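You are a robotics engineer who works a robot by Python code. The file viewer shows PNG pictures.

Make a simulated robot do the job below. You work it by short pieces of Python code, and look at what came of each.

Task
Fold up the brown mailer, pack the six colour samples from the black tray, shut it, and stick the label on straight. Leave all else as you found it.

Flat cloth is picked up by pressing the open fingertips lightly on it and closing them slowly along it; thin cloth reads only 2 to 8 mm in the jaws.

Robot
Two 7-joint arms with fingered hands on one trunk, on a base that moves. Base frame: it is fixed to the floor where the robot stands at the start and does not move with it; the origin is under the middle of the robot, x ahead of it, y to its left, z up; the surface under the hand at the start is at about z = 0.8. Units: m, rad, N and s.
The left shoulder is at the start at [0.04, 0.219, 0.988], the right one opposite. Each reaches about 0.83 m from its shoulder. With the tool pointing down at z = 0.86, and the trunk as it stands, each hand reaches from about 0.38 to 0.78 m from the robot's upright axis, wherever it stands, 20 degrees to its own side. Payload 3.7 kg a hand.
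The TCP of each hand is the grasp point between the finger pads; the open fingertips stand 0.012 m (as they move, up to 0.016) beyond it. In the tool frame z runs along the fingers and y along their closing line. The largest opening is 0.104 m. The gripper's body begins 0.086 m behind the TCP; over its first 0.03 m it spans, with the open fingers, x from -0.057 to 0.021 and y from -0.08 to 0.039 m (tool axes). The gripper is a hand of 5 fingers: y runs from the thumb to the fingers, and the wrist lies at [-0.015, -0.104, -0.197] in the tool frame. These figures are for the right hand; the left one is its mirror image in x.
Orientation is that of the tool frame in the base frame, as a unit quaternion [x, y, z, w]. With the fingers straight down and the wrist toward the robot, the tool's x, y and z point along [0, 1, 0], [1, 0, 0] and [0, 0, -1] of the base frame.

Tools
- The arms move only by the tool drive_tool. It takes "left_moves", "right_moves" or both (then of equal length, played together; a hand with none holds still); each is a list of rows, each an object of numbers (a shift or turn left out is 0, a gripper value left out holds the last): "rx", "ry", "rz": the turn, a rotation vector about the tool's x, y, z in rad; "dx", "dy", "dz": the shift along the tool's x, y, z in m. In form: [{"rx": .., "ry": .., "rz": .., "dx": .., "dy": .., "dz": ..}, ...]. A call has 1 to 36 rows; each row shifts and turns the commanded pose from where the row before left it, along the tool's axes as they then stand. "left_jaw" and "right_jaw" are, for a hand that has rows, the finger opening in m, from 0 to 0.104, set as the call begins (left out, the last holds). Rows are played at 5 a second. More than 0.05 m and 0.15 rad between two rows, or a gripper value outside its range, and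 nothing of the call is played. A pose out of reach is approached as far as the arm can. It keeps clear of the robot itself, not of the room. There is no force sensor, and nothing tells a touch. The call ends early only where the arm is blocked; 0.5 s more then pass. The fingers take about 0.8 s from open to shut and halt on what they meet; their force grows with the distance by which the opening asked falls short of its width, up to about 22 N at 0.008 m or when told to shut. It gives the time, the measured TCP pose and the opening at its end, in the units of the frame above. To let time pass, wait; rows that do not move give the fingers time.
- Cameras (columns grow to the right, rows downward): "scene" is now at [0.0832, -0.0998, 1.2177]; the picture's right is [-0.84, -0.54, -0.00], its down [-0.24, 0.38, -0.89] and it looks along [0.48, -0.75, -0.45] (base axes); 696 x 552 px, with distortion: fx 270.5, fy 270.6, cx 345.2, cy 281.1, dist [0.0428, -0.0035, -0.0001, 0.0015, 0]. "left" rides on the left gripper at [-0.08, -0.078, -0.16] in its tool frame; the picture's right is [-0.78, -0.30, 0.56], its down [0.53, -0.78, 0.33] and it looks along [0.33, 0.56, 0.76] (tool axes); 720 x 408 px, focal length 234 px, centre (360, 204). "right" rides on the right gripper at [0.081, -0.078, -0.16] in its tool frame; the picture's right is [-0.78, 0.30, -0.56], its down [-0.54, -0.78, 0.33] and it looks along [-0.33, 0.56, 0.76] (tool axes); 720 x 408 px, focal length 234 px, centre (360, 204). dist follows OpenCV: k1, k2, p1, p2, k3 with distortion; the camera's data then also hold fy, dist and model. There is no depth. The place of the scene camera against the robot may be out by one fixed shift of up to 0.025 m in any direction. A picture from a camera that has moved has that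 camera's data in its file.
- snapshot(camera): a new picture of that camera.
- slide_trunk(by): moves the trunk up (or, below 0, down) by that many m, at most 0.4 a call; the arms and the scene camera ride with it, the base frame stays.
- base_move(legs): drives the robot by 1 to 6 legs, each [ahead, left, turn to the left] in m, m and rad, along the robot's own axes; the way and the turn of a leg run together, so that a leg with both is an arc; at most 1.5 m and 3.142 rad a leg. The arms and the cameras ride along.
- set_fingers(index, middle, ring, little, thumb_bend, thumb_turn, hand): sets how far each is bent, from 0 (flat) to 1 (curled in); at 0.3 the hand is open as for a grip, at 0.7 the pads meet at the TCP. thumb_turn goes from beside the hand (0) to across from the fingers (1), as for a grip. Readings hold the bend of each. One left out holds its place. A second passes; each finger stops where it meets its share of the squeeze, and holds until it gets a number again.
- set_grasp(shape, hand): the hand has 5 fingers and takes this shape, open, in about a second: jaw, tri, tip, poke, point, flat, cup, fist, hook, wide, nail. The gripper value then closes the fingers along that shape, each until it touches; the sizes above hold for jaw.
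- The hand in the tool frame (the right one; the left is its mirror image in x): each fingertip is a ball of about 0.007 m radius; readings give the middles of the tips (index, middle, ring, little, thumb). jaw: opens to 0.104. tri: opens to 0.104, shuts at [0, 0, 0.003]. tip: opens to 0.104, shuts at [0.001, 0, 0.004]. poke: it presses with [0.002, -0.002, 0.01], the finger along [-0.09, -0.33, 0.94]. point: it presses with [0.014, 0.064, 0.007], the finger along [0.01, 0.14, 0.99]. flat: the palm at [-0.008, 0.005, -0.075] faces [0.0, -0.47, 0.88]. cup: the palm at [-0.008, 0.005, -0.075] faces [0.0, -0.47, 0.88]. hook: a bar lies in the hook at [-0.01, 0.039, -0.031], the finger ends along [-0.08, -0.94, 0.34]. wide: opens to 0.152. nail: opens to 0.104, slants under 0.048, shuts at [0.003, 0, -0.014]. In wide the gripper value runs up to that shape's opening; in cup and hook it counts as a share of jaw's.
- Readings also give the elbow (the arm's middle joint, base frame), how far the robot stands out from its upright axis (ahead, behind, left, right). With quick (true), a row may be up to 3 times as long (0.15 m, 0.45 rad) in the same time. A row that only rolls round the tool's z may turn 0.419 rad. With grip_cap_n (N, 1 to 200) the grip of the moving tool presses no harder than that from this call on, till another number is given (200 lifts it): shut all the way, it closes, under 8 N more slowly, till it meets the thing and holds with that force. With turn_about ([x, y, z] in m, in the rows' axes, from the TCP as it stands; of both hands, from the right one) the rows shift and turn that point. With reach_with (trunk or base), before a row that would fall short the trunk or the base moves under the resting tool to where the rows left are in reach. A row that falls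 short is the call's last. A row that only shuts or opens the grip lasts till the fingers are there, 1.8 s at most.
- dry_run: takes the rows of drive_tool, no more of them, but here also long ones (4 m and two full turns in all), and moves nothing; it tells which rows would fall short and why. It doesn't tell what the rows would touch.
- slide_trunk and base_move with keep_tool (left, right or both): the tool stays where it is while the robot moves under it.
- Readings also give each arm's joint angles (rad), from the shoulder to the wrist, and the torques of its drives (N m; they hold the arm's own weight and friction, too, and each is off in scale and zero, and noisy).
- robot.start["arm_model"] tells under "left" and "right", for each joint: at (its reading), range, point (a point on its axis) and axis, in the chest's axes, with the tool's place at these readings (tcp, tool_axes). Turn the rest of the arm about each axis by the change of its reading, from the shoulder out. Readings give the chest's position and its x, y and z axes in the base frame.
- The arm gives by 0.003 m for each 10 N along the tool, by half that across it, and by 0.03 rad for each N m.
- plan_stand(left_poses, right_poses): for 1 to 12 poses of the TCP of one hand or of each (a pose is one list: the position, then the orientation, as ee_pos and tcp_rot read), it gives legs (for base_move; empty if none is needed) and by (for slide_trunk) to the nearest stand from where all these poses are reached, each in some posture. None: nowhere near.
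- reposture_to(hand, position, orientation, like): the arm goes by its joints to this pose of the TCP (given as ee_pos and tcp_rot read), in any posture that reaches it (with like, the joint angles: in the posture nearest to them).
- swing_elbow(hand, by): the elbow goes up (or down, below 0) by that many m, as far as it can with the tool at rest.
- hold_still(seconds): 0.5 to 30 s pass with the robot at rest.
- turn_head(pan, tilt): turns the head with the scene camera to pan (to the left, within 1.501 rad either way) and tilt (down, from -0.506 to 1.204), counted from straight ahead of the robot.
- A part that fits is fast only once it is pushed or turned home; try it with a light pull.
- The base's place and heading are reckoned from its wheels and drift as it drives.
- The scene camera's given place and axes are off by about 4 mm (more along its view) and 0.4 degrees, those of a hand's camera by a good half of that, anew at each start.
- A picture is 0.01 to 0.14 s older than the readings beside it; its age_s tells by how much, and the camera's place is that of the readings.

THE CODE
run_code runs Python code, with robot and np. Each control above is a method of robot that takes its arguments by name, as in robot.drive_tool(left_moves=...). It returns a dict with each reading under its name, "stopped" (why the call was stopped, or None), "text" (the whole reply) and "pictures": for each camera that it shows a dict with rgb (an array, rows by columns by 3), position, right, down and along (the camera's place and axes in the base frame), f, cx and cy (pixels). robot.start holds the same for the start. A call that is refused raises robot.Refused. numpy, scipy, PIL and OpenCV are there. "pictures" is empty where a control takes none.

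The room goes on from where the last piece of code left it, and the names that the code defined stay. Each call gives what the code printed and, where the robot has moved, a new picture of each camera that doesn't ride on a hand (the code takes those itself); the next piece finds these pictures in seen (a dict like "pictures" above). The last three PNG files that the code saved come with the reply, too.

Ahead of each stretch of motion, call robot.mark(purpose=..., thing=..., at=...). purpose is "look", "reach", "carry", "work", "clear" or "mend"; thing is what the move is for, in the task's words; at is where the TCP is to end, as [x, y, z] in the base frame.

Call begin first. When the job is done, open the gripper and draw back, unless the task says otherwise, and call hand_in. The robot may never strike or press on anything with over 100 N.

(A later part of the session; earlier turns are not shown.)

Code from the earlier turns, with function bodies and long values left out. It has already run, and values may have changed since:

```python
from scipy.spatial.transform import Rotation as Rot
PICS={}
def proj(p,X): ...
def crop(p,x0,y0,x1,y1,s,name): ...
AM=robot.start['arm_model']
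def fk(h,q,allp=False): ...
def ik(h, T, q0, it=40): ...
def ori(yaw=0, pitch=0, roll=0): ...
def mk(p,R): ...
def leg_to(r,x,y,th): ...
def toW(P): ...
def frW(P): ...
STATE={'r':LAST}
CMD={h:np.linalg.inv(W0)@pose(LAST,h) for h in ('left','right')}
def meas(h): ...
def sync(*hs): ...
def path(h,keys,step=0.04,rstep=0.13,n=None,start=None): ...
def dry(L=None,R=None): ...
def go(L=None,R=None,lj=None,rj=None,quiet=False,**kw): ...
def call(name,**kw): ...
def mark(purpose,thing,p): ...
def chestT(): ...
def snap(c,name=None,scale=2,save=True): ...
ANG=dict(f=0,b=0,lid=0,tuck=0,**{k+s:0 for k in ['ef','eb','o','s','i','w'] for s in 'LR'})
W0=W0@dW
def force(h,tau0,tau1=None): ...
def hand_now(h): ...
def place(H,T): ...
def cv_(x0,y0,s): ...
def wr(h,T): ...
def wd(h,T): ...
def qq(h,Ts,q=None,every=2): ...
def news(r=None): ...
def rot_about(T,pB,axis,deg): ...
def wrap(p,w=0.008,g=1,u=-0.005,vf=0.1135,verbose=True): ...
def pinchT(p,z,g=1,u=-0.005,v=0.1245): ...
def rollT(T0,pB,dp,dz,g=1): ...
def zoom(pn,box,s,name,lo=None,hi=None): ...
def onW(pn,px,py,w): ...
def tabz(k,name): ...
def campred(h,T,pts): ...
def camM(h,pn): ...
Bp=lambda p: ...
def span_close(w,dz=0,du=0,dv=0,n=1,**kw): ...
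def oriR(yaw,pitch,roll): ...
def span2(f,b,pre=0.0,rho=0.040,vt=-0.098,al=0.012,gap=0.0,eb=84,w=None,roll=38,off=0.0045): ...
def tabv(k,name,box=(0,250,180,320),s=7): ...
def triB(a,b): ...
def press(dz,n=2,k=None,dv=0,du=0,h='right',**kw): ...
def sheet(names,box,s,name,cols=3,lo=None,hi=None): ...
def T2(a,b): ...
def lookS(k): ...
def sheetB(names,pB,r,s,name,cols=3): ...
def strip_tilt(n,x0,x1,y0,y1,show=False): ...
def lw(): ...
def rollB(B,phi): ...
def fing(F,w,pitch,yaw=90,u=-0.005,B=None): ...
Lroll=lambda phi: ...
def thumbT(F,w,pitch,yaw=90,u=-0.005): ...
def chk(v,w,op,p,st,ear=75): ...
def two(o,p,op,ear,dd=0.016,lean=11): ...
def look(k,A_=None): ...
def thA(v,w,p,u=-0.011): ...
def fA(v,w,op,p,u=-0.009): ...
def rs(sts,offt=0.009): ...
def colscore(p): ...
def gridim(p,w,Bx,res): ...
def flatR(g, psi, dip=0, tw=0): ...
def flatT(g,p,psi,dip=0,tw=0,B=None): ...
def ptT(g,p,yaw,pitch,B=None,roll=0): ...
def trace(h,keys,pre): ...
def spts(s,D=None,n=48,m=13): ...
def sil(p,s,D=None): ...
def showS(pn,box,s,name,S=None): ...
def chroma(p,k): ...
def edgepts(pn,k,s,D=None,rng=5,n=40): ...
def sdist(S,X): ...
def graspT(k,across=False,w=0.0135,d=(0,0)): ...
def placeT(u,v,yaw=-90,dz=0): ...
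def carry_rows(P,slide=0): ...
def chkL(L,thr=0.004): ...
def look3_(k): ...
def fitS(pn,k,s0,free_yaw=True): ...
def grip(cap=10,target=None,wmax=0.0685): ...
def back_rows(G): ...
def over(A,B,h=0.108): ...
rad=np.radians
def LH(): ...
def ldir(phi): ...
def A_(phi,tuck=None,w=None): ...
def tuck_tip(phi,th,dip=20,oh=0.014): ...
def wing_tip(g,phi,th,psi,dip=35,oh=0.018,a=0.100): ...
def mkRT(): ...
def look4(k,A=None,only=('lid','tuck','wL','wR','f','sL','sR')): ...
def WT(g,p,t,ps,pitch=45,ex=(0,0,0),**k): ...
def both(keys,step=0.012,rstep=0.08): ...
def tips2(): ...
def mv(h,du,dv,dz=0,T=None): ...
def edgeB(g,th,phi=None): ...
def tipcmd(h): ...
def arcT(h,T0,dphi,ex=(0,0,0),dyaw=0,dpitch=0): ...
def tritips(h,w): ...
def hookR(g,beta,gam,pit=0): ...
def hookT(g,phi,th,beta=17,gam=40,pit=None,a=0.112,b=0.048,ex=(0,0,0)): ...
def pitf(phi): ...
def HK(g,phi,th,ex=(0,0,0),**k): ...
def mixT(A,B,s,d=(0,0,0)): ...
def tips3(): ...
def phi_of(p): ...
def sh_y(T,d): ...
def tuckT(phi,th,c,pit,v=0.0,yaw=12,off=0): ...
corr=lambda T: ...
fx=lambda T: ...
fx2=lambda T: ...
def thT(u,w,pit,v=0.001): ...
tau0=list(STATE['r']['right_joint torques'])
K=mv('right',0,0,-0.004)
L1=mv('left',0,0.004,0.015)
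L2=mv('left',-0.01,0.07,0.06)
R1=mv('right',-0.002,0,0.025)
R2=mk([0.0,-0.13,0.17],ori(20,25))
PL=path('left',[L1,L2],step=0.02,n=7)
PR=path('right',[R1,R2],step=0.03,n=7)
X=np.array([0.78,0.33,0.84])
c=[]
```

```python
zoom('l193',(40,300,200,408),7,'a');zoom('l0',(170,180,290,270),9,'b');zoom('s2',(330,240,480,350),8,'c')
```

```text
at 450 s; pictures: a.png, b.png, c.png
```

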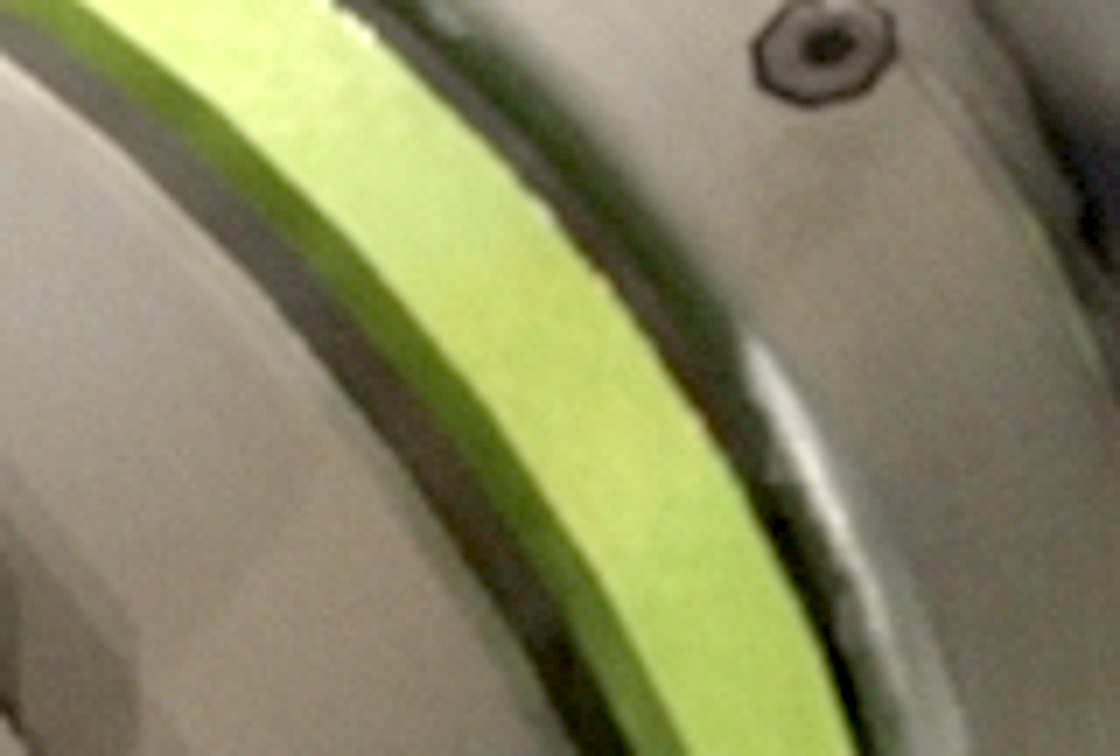

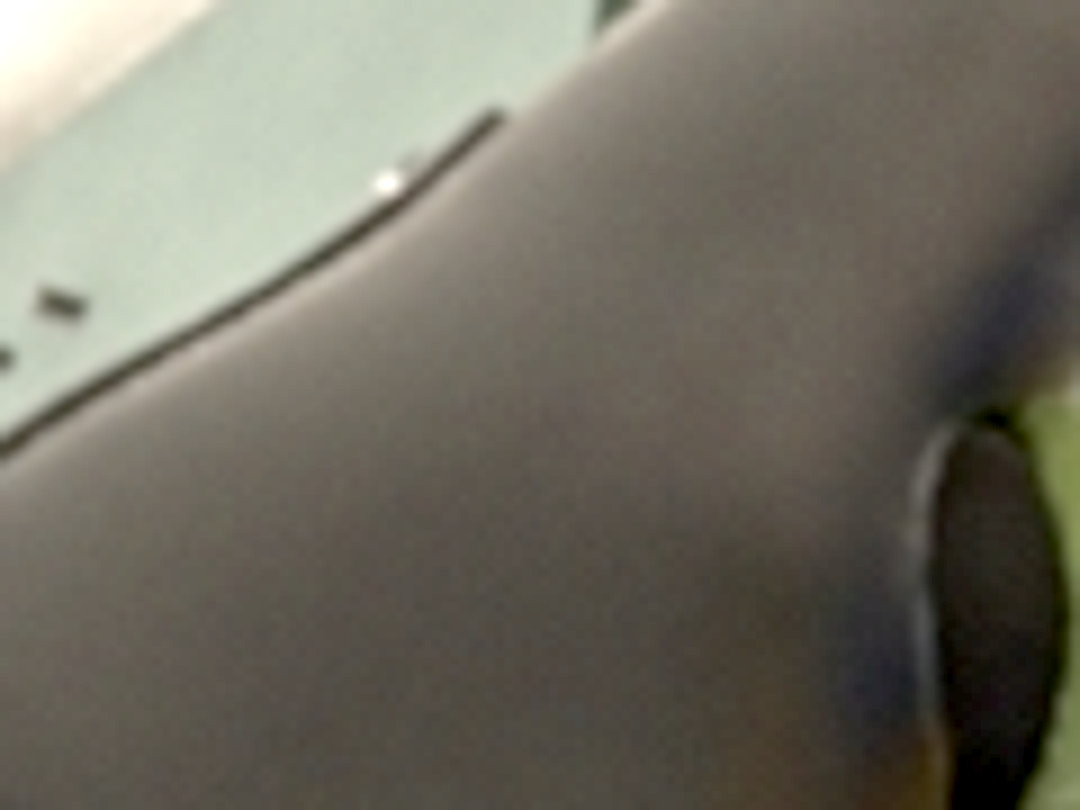

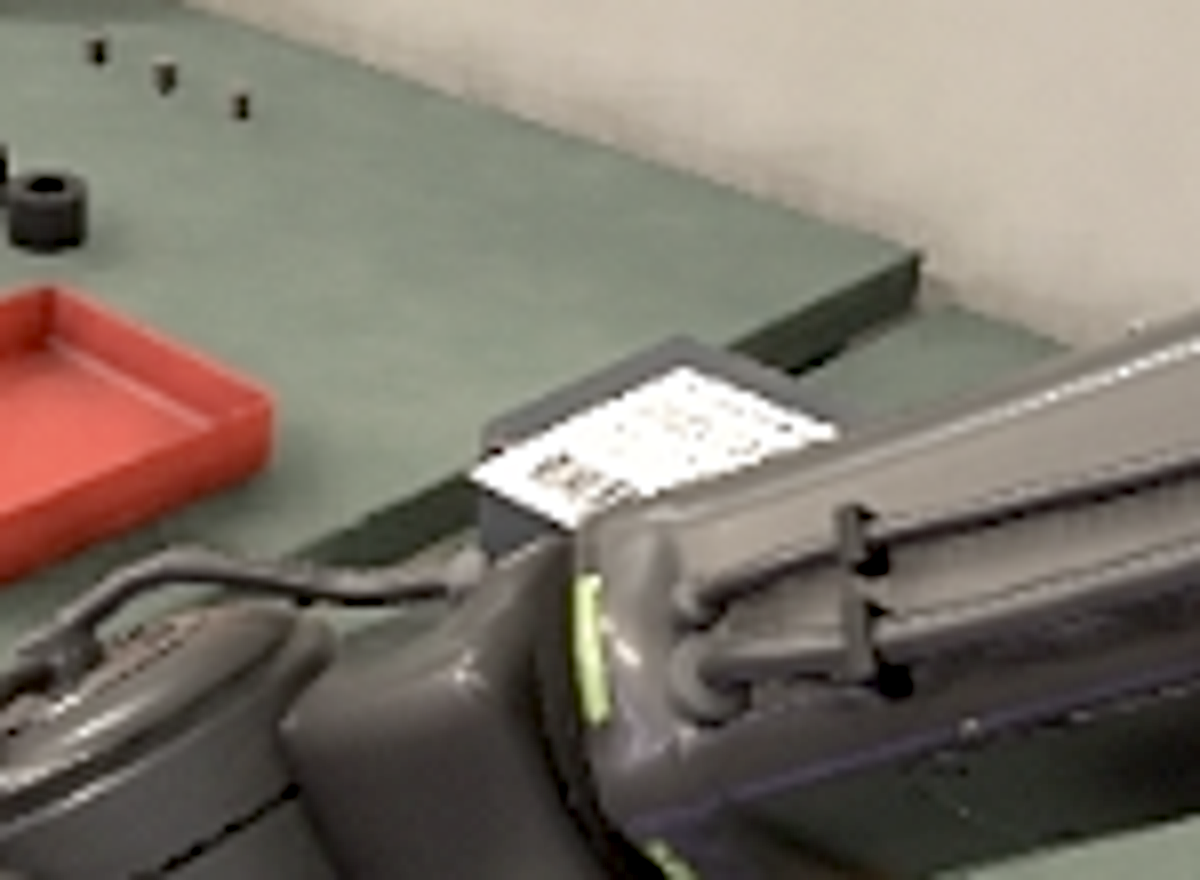

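```python
mark('look','label',CMD['left'][:3,3])
call('turn_head',pan=0.95,tilt=0.6)
p=snap('scene','s220')
print(proj(p,X))
u,v=proj(p,X)[0].astype(int)
zoom('s220',(u-60,v-45,u+60,v+45),9,'a')
```

```text
[[287.4554 247.7265]]
at 452 s; pictures: scene, s220.png, a.png
```

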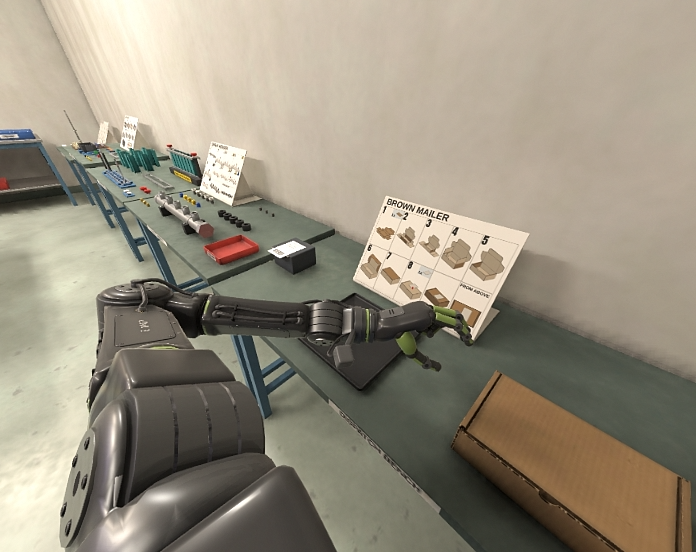

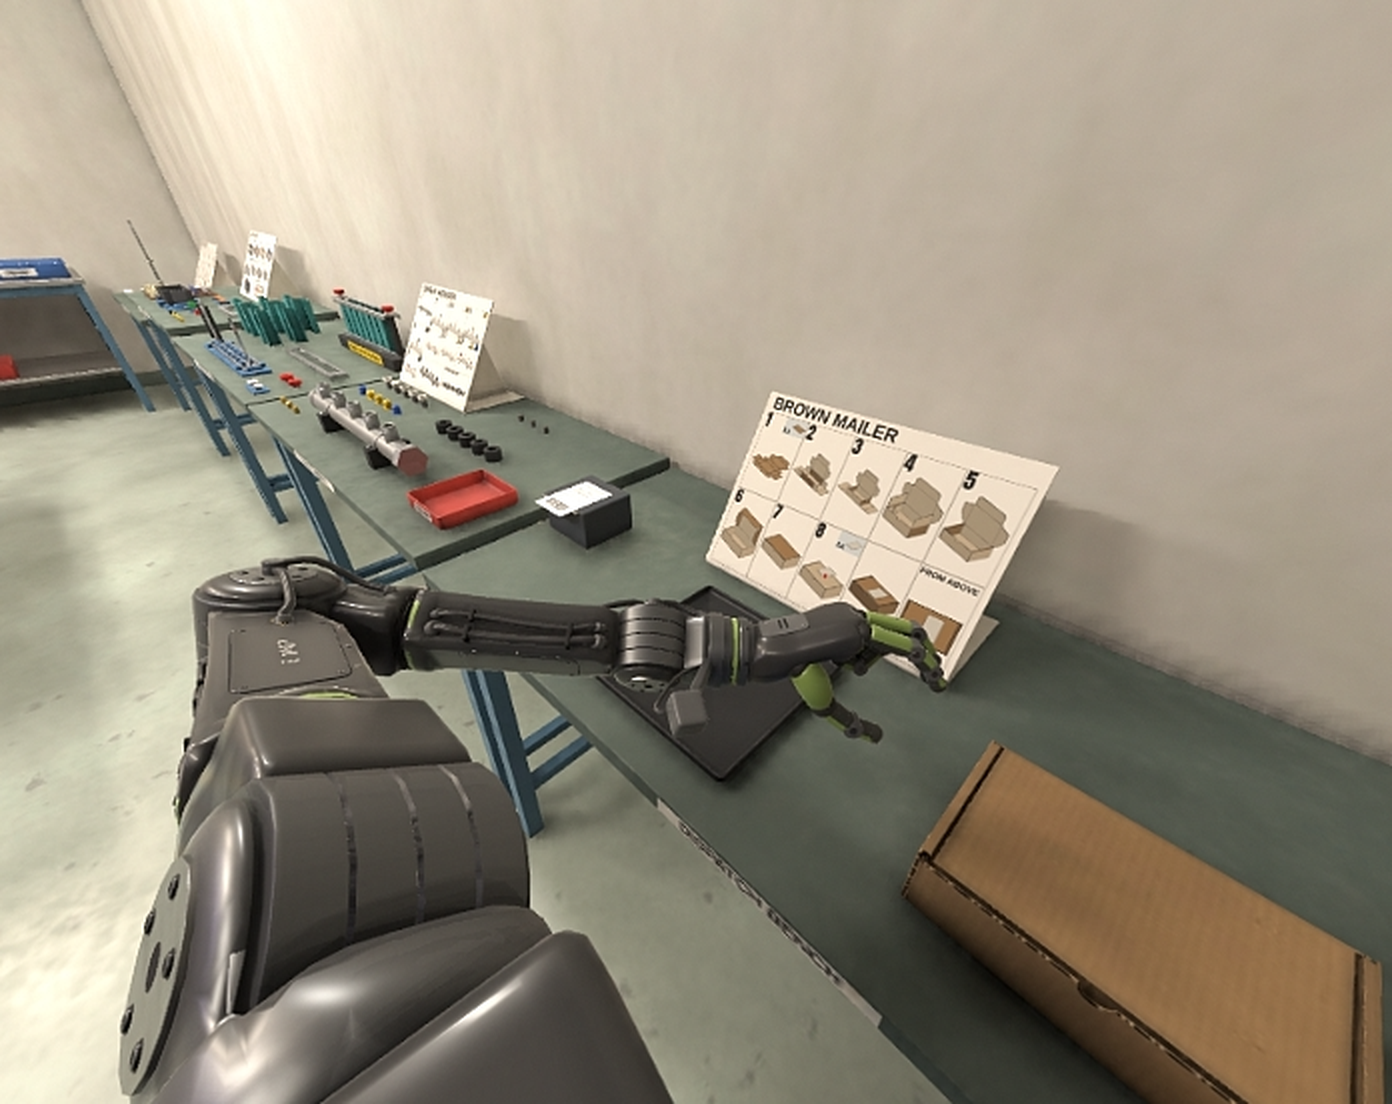

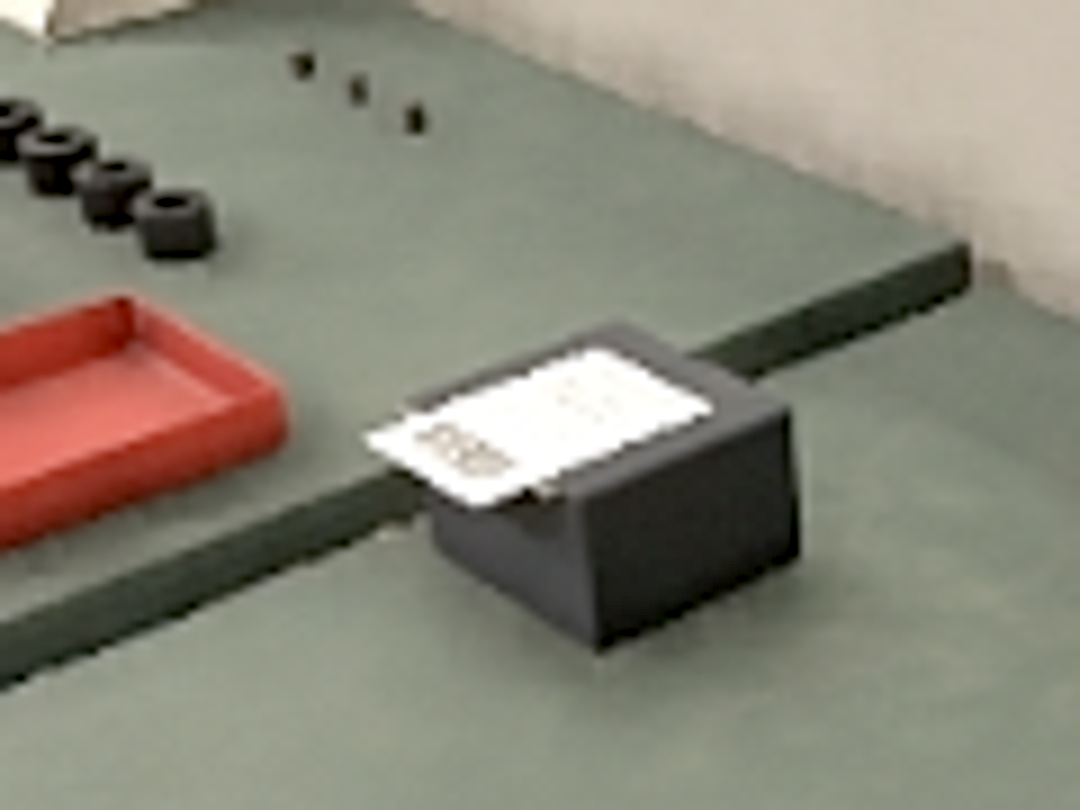

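```python
c2=cv_(u-60,v-45,9)
B=[onW('s220',*c2(*q),-0.002) for q in ((597,655),(802,558),(436,548))];print(np.round(B,3))
for w in (0.06,0.07,0.08):
    print(w,np.round([onW('s220',*c2(*q),w) for q in ((575,490),(790,405),(410,405),(618,320))],3).tolist())
    print('  label',np.round([onW('s220',*c2(*q),w) for q in ((363,438),(478,510),(715,408),(598,345))],3).tolist())
print(toW(np.array([-0.028,-0.3972,0.8])))
for q in ((415,572),(670,470),(415,560),(668,458)):print(onW('s220',*q,-0.002).round(3),onW('s220',*q,0.03).round(3))
```

```text
[[ 0.106  0.841 -0.002]
 [ 0.214  0.843 -0.002]
 [ 0.106  0.959 -0.002]]
0.06 [[0.119, 0.863, 0.06], [0.227, 0.861, 0.06], [0.111, 0.971, 0.06], [0.223, 0.979, 0.06]]
  label [[0.082, 0.959, 0.06], [0.083, 0.876, 0.06], [0.202, 0.881, 0.06], [0.202, 0.964, 0.06]]
0.07 [[0.11, 0.847, 0.07], [0.215, 0.846, 0.07], [0.102, 0.953, 0.07], [0.212, 0.961, 0.07]]
  label [[0.073, 0.941, 0.07], [0.074, 0.86, 0.07], [0.191, 0.865, 0.07], [0.191, 0.947, 0.07]]
0.08 [[0.1, 0.832, 0.08], [0.203, 0.83, 0.08], [0.093, 0.935, 0.08], [0.2, 0.943, 0.08]]
  label [[0.064, 0.924, 0.08], [0.065, 0.844, 0.08], [0.18, 0.849, 0.08], [0.179, 0.929, 0.08]]
[-0.4356  0.0603 -0.002 ]
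[-0.143  0.983 -0.002] [-0.154  0.932  0.03 ]
[ 0.445  0.988 -0.002] [0.399 0.936 0.03 ]
[-0.128  1.019 -0.002] [-0.14   0.966  0.03 ]
[ 0.488  1.042 -0.002] [0.439 0.987 0.03 ]
at 452 s; pictures: none, as the robot has not moved
```

```python
print(np.array(AM['left']['range']).round(2))
print(chestT().round(3))
def chestAt(u,v,yaw,w=None):
    return mk([u,v,chestT()[2,3] if w is None else w],Rot.from_euler('z',yaw,degrees=True).as_matrix())
def trial(h,C,Ts,q=None):
    q=np.array(STATE['r'][h+'_joint angles'] if q is None else q);Ci=np.linalg.inv(C);lo,hi=np.array(AM[h]['range']).T
    for T in Ts:q,e,pts=ik(h,Ci@T,q)
    return q,e,float(np.minimum(q-lo,hi-q).min()),(C[:3,:3]@pts[3]+C[:3,3])
C0=chestT()
for (bu,bv,by) in ((-0.46,0.45,0),(-0.46,0.45,15),(-0.46,0.55,0),(-0.46,0.55,12),(-0.46,0.68,0)):
    C=chestAt(bu,bv,by);T0=C@np.linalg.inv(C0)@CMD['left']
    for pit in (55,65):
        T=mk([0.087,0.9,0.072],ori(0,pit))
        q,e,m,el=trial('left',C,path('left',[T],start=T0))
        print((bu,bv,by),pit,q.round(2),round(e,4),round(m,2),el.round(2))
    if (bu,bv,by)==(-0.46,0.55,0):qlab=q;Clab=C;Tlab=T
for (bu,bv,by) in ((-0.436,0.06,-8.6),(-0.46,0.06,0),(-0.46,0.15,0),(-0.46,-0.03,0),(-0.5,0.06,-8),(-0.5,0.15,-15)):
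    C=chestAt(bu,bv,by);T0=C@np.linalg.inv(Clab)@Tlab
    for pit in (65,80):
        T=mk([0.0,0.034,0.093],ori(0,pit))
        q,e,m,el=trial('left',C,path('left',[T],start=T0),qlab)
        print((bu,bv,by),pit,q.round(2),round(e,4),round(m,2),el.round(2))
```

```text
[[-1.15  2.97]
 [-0.4   2.57]
 [-2.57  2.57]
 [ 0.03  2.51]
 [-2.86  2.86]
 [-2.01  2.01]
 [-3.    3.  ]]
[[ 0.989  0.145  0.001 -0.436]
 [-0.145  0.989  0.     0.06 ]
 [-0.    -0.     1.     0.316]
 [ 0.     0.     0.     1.   ]]
(-0.46, 0.45, 0) 55 [-0.12  0.81  0.12  1.7   0.42 -0.02  0.4 ] 0.0 0.82 [-0.43  0.9   0.1 ]
(-0.46, 0.45, 0) 65 [-0.11  0.72  0.12  1.6   0.41  0.23  0.32] 0.0 0.91 [-0.43  0.88  0.08]
(-0.46, 0.45, 15) 55 [ 0.39  0.74 -0.43  1.5   0.44 -0.01  0.36] 0.0 1.01 [-0.43  0.9   0.1 ]
(-0.46, 0.45, 15) 65 [ 0.35  0.65 -0.38  1.41  0.41  0.24  0.31] 0.0 1.05 [-0.43  0.88  0.08]
(-0.46, 0.55, 0) 55 [-0.08  0.51  0.1   1.91  0.19 -0.24  0.34] 0.0 0.61 [-0.42  0.93  0.04]
(-0.46, 0.55, 0) 65 [-0.09  0.43  0.12  1.81  0.22  0.03  0.22] 0.0001 0.7 [-0.43  0.9   0.03]
(-0.46, 0.55, 12) 55 [ 0.2   0.47 -0.22  1.75  0.19 -0.24  0.31] 0.0001 0.76 [-0.42  0.93  0.04]
(-0.46, 0.55, 12) 65 [ 0.16  0.4  -0.18  1.66  0.22  0.04  0.21] 0.0001 0.8 [-0.43  0.9   0.03]
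(-0.46, 0.68, 0) 55 [-0.03  0.15 -0.06  2.02 -0.18 -0.39  0.3 ] 0.0001 0.49 [-0.41  0.95  0.  ]
(-0.46, 0.68, 0) 65 [-0.07  0.05  0.01  1.92 -0.1  -0.07  0.15] 0.0001 0.45 [-0.42  0.92 -0.  ]
(-0.436, 0.06, -8.6) 65 [-0.46 -0.4  -0.47  2.04  0.87  0.34 -1.49] 0.0 0.0 [-0.49  0.16  0.05]
(-0.436, 0.06, -8.6) 80 [-0.42 -0.39 -0.37  1.86  0.11  0.59 -0.69] 0.0 0.01 [-0.48  0.16  0.04]
(-0.46, 0.06, 0) 65 [-0.32 -0.4  -0.52  1.91  1.03  0.31 -1.61] 0.0 0.0 [-0.5   0.15  0.04]
(-0.46, 0.06, 0) 80 [-0.3  -0.4  -0.43  1.73  0.1   0.54 -0.66] 0.0 0.01 [-0.49  0.15  0.03]
(-0.46, 0.15, 0) 65 [-0.13 -0.4  -0.76  1.64  1.14  0.65 -1.69] 0.0001 0.0 [-0.44  0.23  0.03]
(-0.46, 0.15, 0) 80 [-0.12 -0.4  -0.67  1.46  0.53  0.76 -1.1 ] 0.0 0.0 [-0.44  0.24  0.03]
(-0.46, -0.03, 0) 65 [-0.39 -0.4  -0.27  2.1   0.19  0.02 -0.67] 0.0007 0.0 [-0.51  0.06  0.04]
(-0.46, -0.03, 0) 80 [-0.34 -0.32 -0.23  1.91 -0.16  0.43 -0.25] 0.0 0.08 [-0.5   0.09  0.03]
(-0.5, 0.06, -8) 65 [-0.21 -0.36 -0.39  1.91 -1.91 -0.36  1.4 ] 0.0001 0.04 [-0.49  0.16  0.02]
(-0.5, 0.06, -8) 80 [-0.2  -0.39 -0.28  1.72  0.2   0.53 -0.72] 0.0001 0.01 [-0.49  0.15  0.03]
(-0.5, 0.15, -15) 65 [-0.1  -0.4  -0.49  1.74  1.14  0.63 -1.71] 0.0 0.0 [-0.45  0.23  0.03]
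(-0.5, 0.15, -15) 80 [-0.08 -0.4  -0.4   1.55  0.51  0.73 -1.08] 0.0001 0.0 [-0.44  0.23  0.03]
at 452 s; pictures: none, as the robot has not moved
```

```python
def swing(h,C,T,q,sgn,n=12,st=0.15):
    Ci=np.linalg.inv(C);lo,hi=np.array(AM[h]['range']).T;out=[];prev=None
    for i in range(n):
        F,pts,axs=fk(h,q,True);J=np.vstack([np.cross(axs,F[:3,3]-pts).T,axs.T]);nv=np.linalg.svd(J)[2][-1]
        if prev is None: nv=nv*np.sign(nv[1])*sgn
        else: nv=nv*np.sign(nv@prev)
        prev=nv;q,e,pts=ik(h,Ci@T,q+st*nv);out.append((q,e,float(np.minimum(q-lo,hi-q).min()),C[:3,:3]@pts[3]+C[:3,3]))
    return out
for pit in (65,80):
    T=mk([0.0,0.034,0.093],ori(0,pit))
    q,e,m,el=trial('left',C0,path('left',[T]));print(pit,q.round(2),round(e,4),round(m,2),el.round(2),wd('left',T))
    for o in swing('left',C0,T,q,1,n=10,st=0.25)[1::2]:print('   ',o[0].round(2),round(o[1],4),round(o[2],2),o[3].round(2))
r=dry(L=path('left',[mk([-0.03,0.034,0.2],ori(0,65)),mk([0.0,0.034,0.12],ori(0,65)),mk([0.0,0.034,0.093],ori(0,80))]))
print({k:v for k,v in r.items() if k not in('pictures','text')})
```

```text
65 [-0.4  -0.31 -0.53  2.04 -2.05 -0.44  1.48] 0.0 0.1 [-0.48  0.18  0.03] 0.35180424127998355
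    [-0.26 -0.11 -0.67  2.04 -1.77 -0.68  1.32] 0.0001 0.29 [-0.44  0.24  0.01]
    [-0.07  0.09 -0.86  2.04 -1.58 -0.98  1.28] 0.0 0.47 [-0.37  0.29 -0.  ]
    [ 0.17  0.25 -1.1   2.04 -1.43 -1.28  1.3 ] 0.0 0.47 [-0.3   0.32  0.01]
    [ 0.43  0.34 -1.36  2.04 -1.28 -1.56  1.36] 0.0 0.45 [-0.22  0.34  0.04]
    [ 0.7   0.36 -1.63  2.04 -1.13 -1.82  1.46] 0.0 0.19 [-0.16  0.34  0.08]
80 [-0.42 -0.39 -0.37  1.86  0.1   0.59 -0.68] 0.0 0.01 [-0.48  0.16  0.04] 0.3961956935569975
    [-0.35 -0.25 -0.48  1.86  0.45  0.63 -0.97] 0.0 0.15 [-0.46  0.2   0.02]
    [-0.25 -0.09 -0.62  1.86  0.79  0.75 -1.23] 0.0 0.31 [-0.43  0.24  0.01]
    [-0.11  0.08 -0.8   1.86  1.08  0.95 -1.42] 0.0 0.48 [-0.38  0.29 -0.  ]
    [ 0.09  0.23 -1.04  1.86  1.31  1.2  -1.53] 0.0 0.63 [-0.32  0.32  0.01]
    [ 0.33  0.33 -1.31  1.86  1.51  1.46 -1.57] 0.0 0.55 [-0.25  0.34  0.03]
left hand would fall short: row 2, 3, 4, 5, 6, 7 (row 2: joint 4 at its end (1 is at the shoulder); short by 0.009 m and 0.035 rad; another posture of the arm reaches the last pose; with reach_with the robot looks for a place from which the rows are in reach)
left fingertips at the last pose, as now bent (base frame): [[0.395, -0.539, 0.929], [0.399, -0.523, 0.928], [0.339, -0.491, 0.897], [0.335, -0.478, 0.897], [0.384, -0.528, 0.86]]
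{'stopped': None, 'left hand would fall short': 'row 2, 3, 4, 5, 6, 7 (row 2: joint 4 at its end (1 is at the shoulder); short by 0.009 m and 0.035 rad; another posture of the arm reaches the last pose; with reach_with the robot looks for a place from which the rows are in reach)', 'left fingertips at the last pose, as now bent (base frame)': [[0.395, -0.539, 0.929], [0.399, -0.523, 0.928], [0.339, -0.491, 0.897], [0.335, -0.478, 0.897], [0.384, -0.528, 0.86]]}
at 452 s; pictures: scene
```

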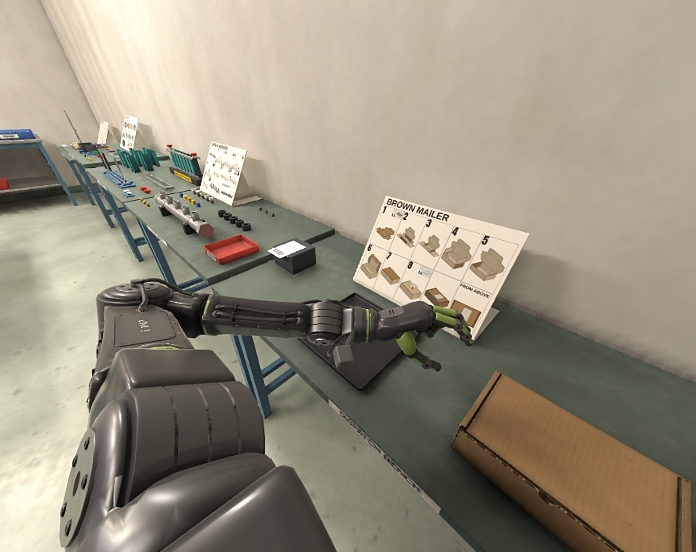

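```python
yawW=np.arctan2(W0[1,0],W0[0,0])
tb=frW(np.array([-0.47,0.52,0]))
leg=leg_to(STATE['r'],tb[0],tb[1],yawW+rad(0));print(leg)
mark('reach','label',[-0.03,0.72,0.16])
r=call('base_move',legs=[leg]);sync()
print(r['robot x, y, heading'],chestT().round(3));print(meas('left')[:3,3],meas('right')[:3,3])
p=snap('scene','s221',save=False);snap('left','l221')
u,v=proj(p,frW(np.array([0.14,0.9,0.05])))[0].astype(int);print(u,v)
zoom('s221',(u-65,v-55,u+65,v+55),9,'a')
```

```text
[-0.06895723365519547, 0.4562412881649976, 0.15054931713124467]
[0.0487, 0.047, -0.243] [[ 1.    -0.002  0.    -0.47 ]
 [ 0.002  1.     0.001  0.512]
 [-0.    -0.001  1.     0.319]
 [ 0.     0.     0.     1.   ]]
[-0.0474  0.7402  0.1627] [-0.0125  0.3876  0.1734]
432 313
at 455 s; pictures: scene, l221.png, a.png
```

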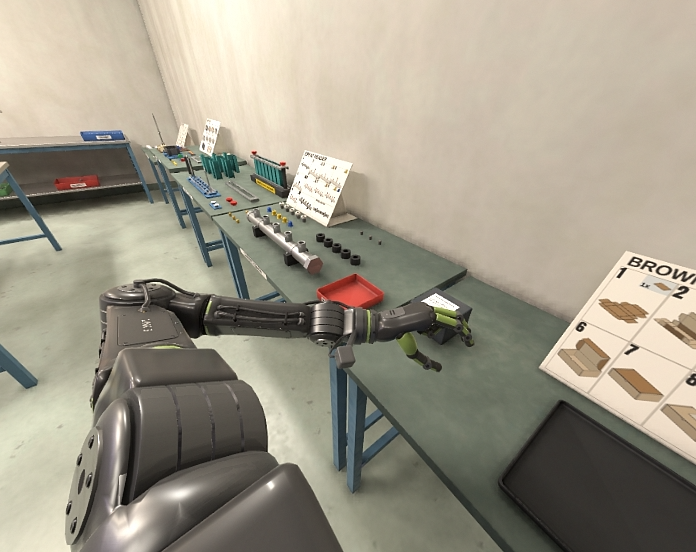

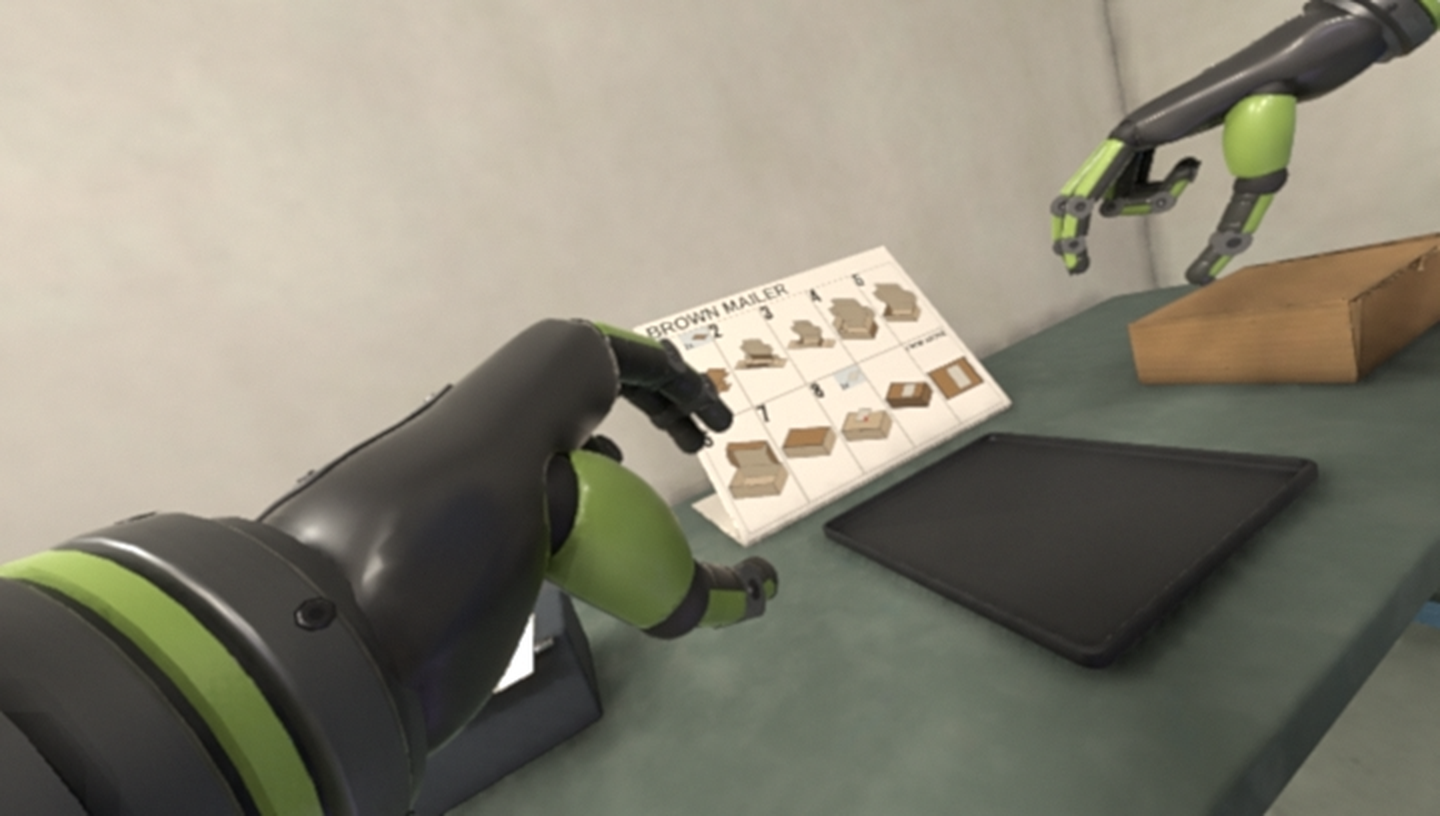

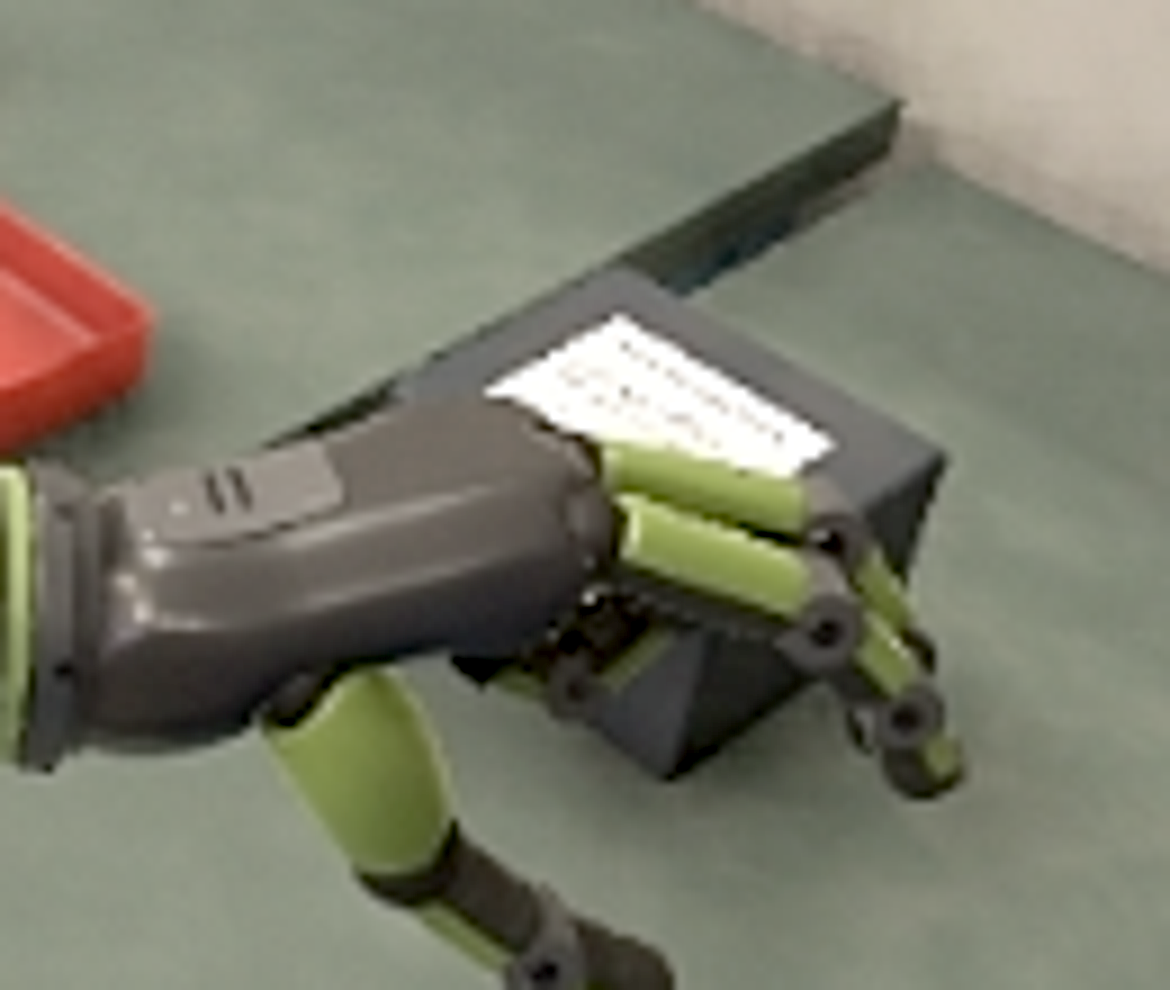

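```python
c2=cv_(u-65,v-55,9)
print(onW('s221',*c2(668,778),-0.002).round(3),onW('l221',602,716,-0.002).round(3))
print(np.round([onW('s221',*c2(*q),0.072) for q in ((620,315),(832,443),(945,455),(620,262))],3))
print(onW('l221',533,672,0.072).round(3))
TP=mk([0.01,0.90,0.10],ori(0,58))
P=path('left',[TP],step=0.03,rstep=0.1);print(len(P))
qq('left',P+path('left',[mk([0.087,0.9,0.072],ori(0,60))],start=TP))
r=dry(L=P+path('left',[mk([0.087,0.9,0.072],ori(0,60))],start=TP))
Hh=hand_now('left')
for T in P[::2]+P[-1:]:
    X_=place(Hh,T);i=np.argmin(X_[:,2]-Hh[2]);print(Hh[0][i],X_[i].round(3),wr('left',T).round(3))
```

```text
[ 0.117  0.843 -0.002] [ 0.108  0.839 -0.002]
[[0.196 0.941 0.072]
 [0.196 0.864 0.072]
 [0.218 0.842 0.072]
 [0.22  0.959 0.072]]
[0.071 0.858 0.072]
8
0 [-0.04   0.761  0.155] wd 0.304 [-0.57  1.23  0.26  2.25  0.71  0.04  0.68]  margin 0.27
2 [-0.026  0.8    0.139] wd 0.311 [-0.53  1.04  0.28  2.22  0.61 -0.06  0.59]  margin 0.29
4 [-0.012  0.84   0.124] wd 0.323 [-0.47  0.86  0.28  2.17  0.5  -0.12  0.49]  margin 0.34
6 [0.003 0.88  0.108] wd 0.341 [-0.39  0.68  0.29  2.1   0.37 -0.14  0.4 ]  margin 0.41
8 [0.036 0.9   0.091] wd 0.376 [-0.25  0.59  0.23  1.96  0.29 -0.11  0.34]  margin 0.55
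10 [0.087 0.9   0.072] wd 0.424 [-0.06  0.57  0.11  1.75  0.26 -0.03  0.32]  margin 0.76
every row is in reach
left fingertips at the last pose, as now bent (base frame): [[0.701, 0.277, 0.903], [0.705, 0.294, 0.902], [0.639, 0.328, 0.896], [0.636, 0.34, 0.899], [0.668, 0.295, 0.843]]
t2 [-0.06   0.764  0.126] [-0.213  0.897  0.193]
t2 [-0.045  0.802  0.11 ] [-0.22   0.905  0.175]
t2 [-0.029  0.841  0.093] [-0.222  0.91   0.154]
t2 [-0.014  0.88   0.077] [-0.217  0.913  0.13 ]
t2 [-0.005  0.9    0.069] [-0.212  0.915  0.116]
at 455 s; pictures: scene
```

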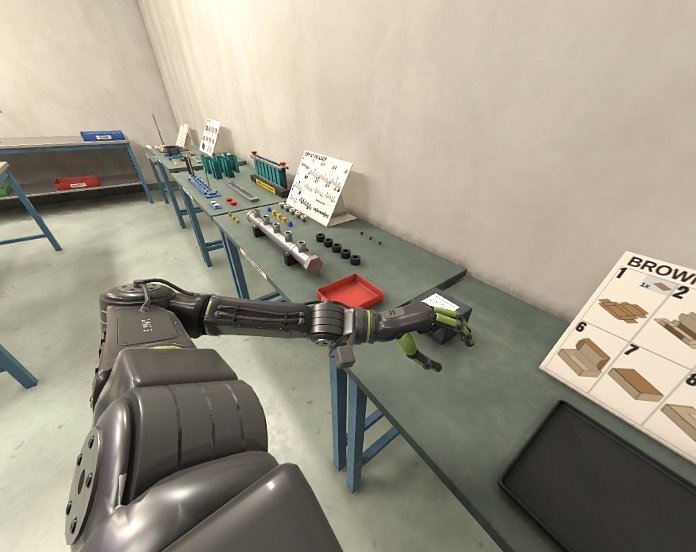

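```python
TP=mk([0.015,0.90,0.088],ori(0,60))
mark('reach','label',TP[:3,3])
go(L=path('left',[TP],step=0.03,rstep=0.1),lj=0.034)
p=snap('scene','s222',save=False);snap('left','l222');snap('right','r222',save=False)
u,v=proj(p,frW(np.array([0.12,0.9,0.05])))[0].astype(int);print(u,v)
zoom('s222',(u-65,v-55,u+65,v+55),9,'a')
```

```text
left pos [0.0127 0.899  0.089 ] err mm [-2.3 -1.   1. ] rot 0.003 w 0.0357 q [-0.34  0.57  0.28  2.01  0.3  -0.05  0.32] elb [-0.5   0.91  0.06]
   tips [[28.3, 889.4, 107.7], [28.1, 908.5, 106.9], [-39.9, 924.3, 111.3], [-46.2, 935.1, 112.1], [2.4, 898.9, 66.2]]
427 316
at 457 s; pictures: scene, l222.png, a.png
```

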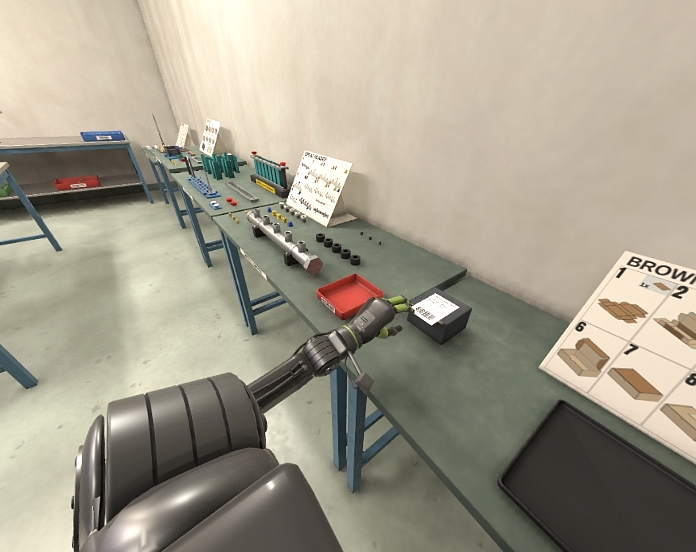

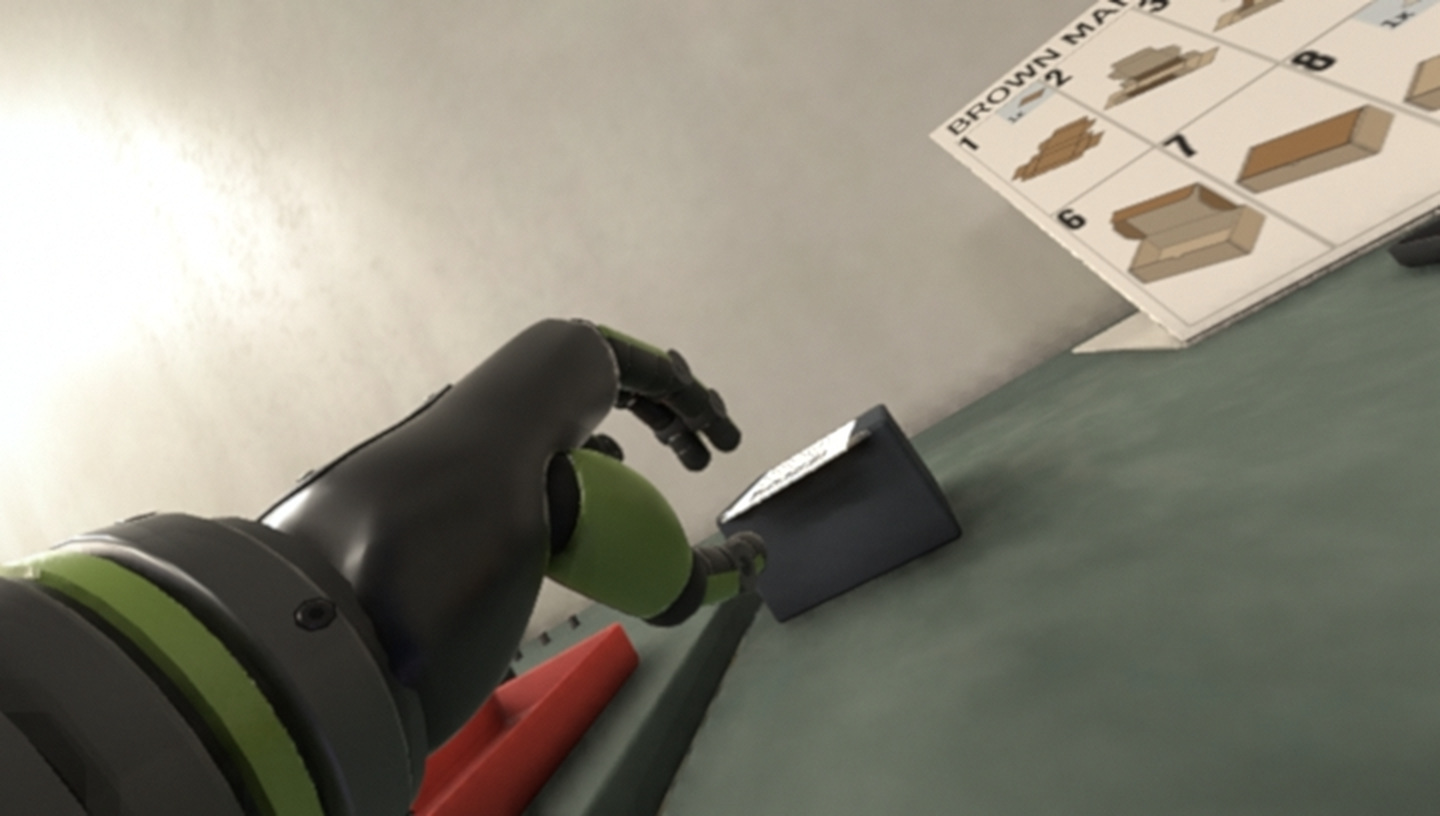

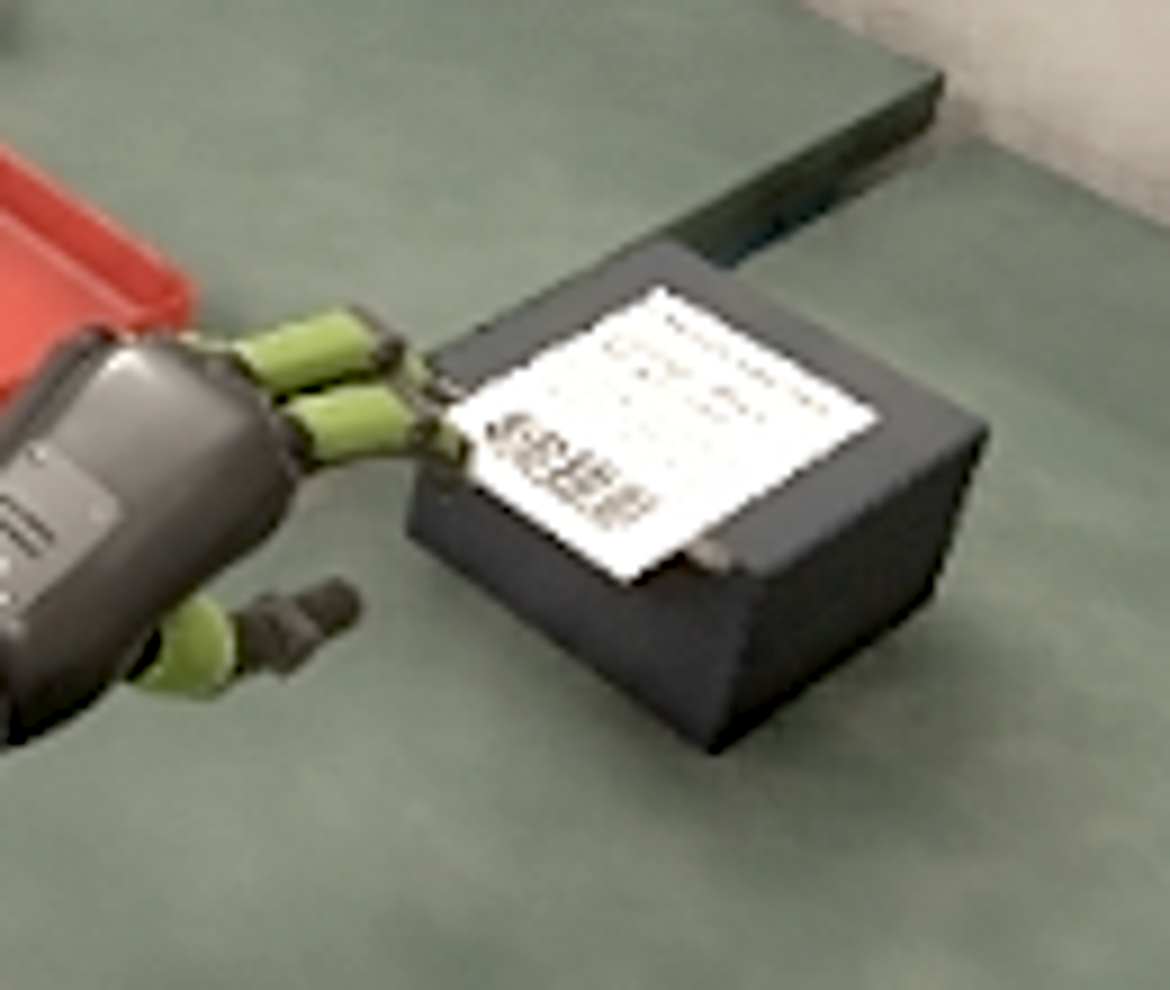

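```python
crop(PICS['l222'],340,185,500,325,8,'a')
p=PICS['r222'];print(proj(p,frW(np.array([0.12,0.9,0.05]))))
crop(PICS['r222'],0,0,720,408,2,'b')
crop(PICS['l221'],230,280,320,380,10,'c')
```

```text
[[150.0151  34.7826]]
at 457 s; pictures: a.png, b.png, c.png
```

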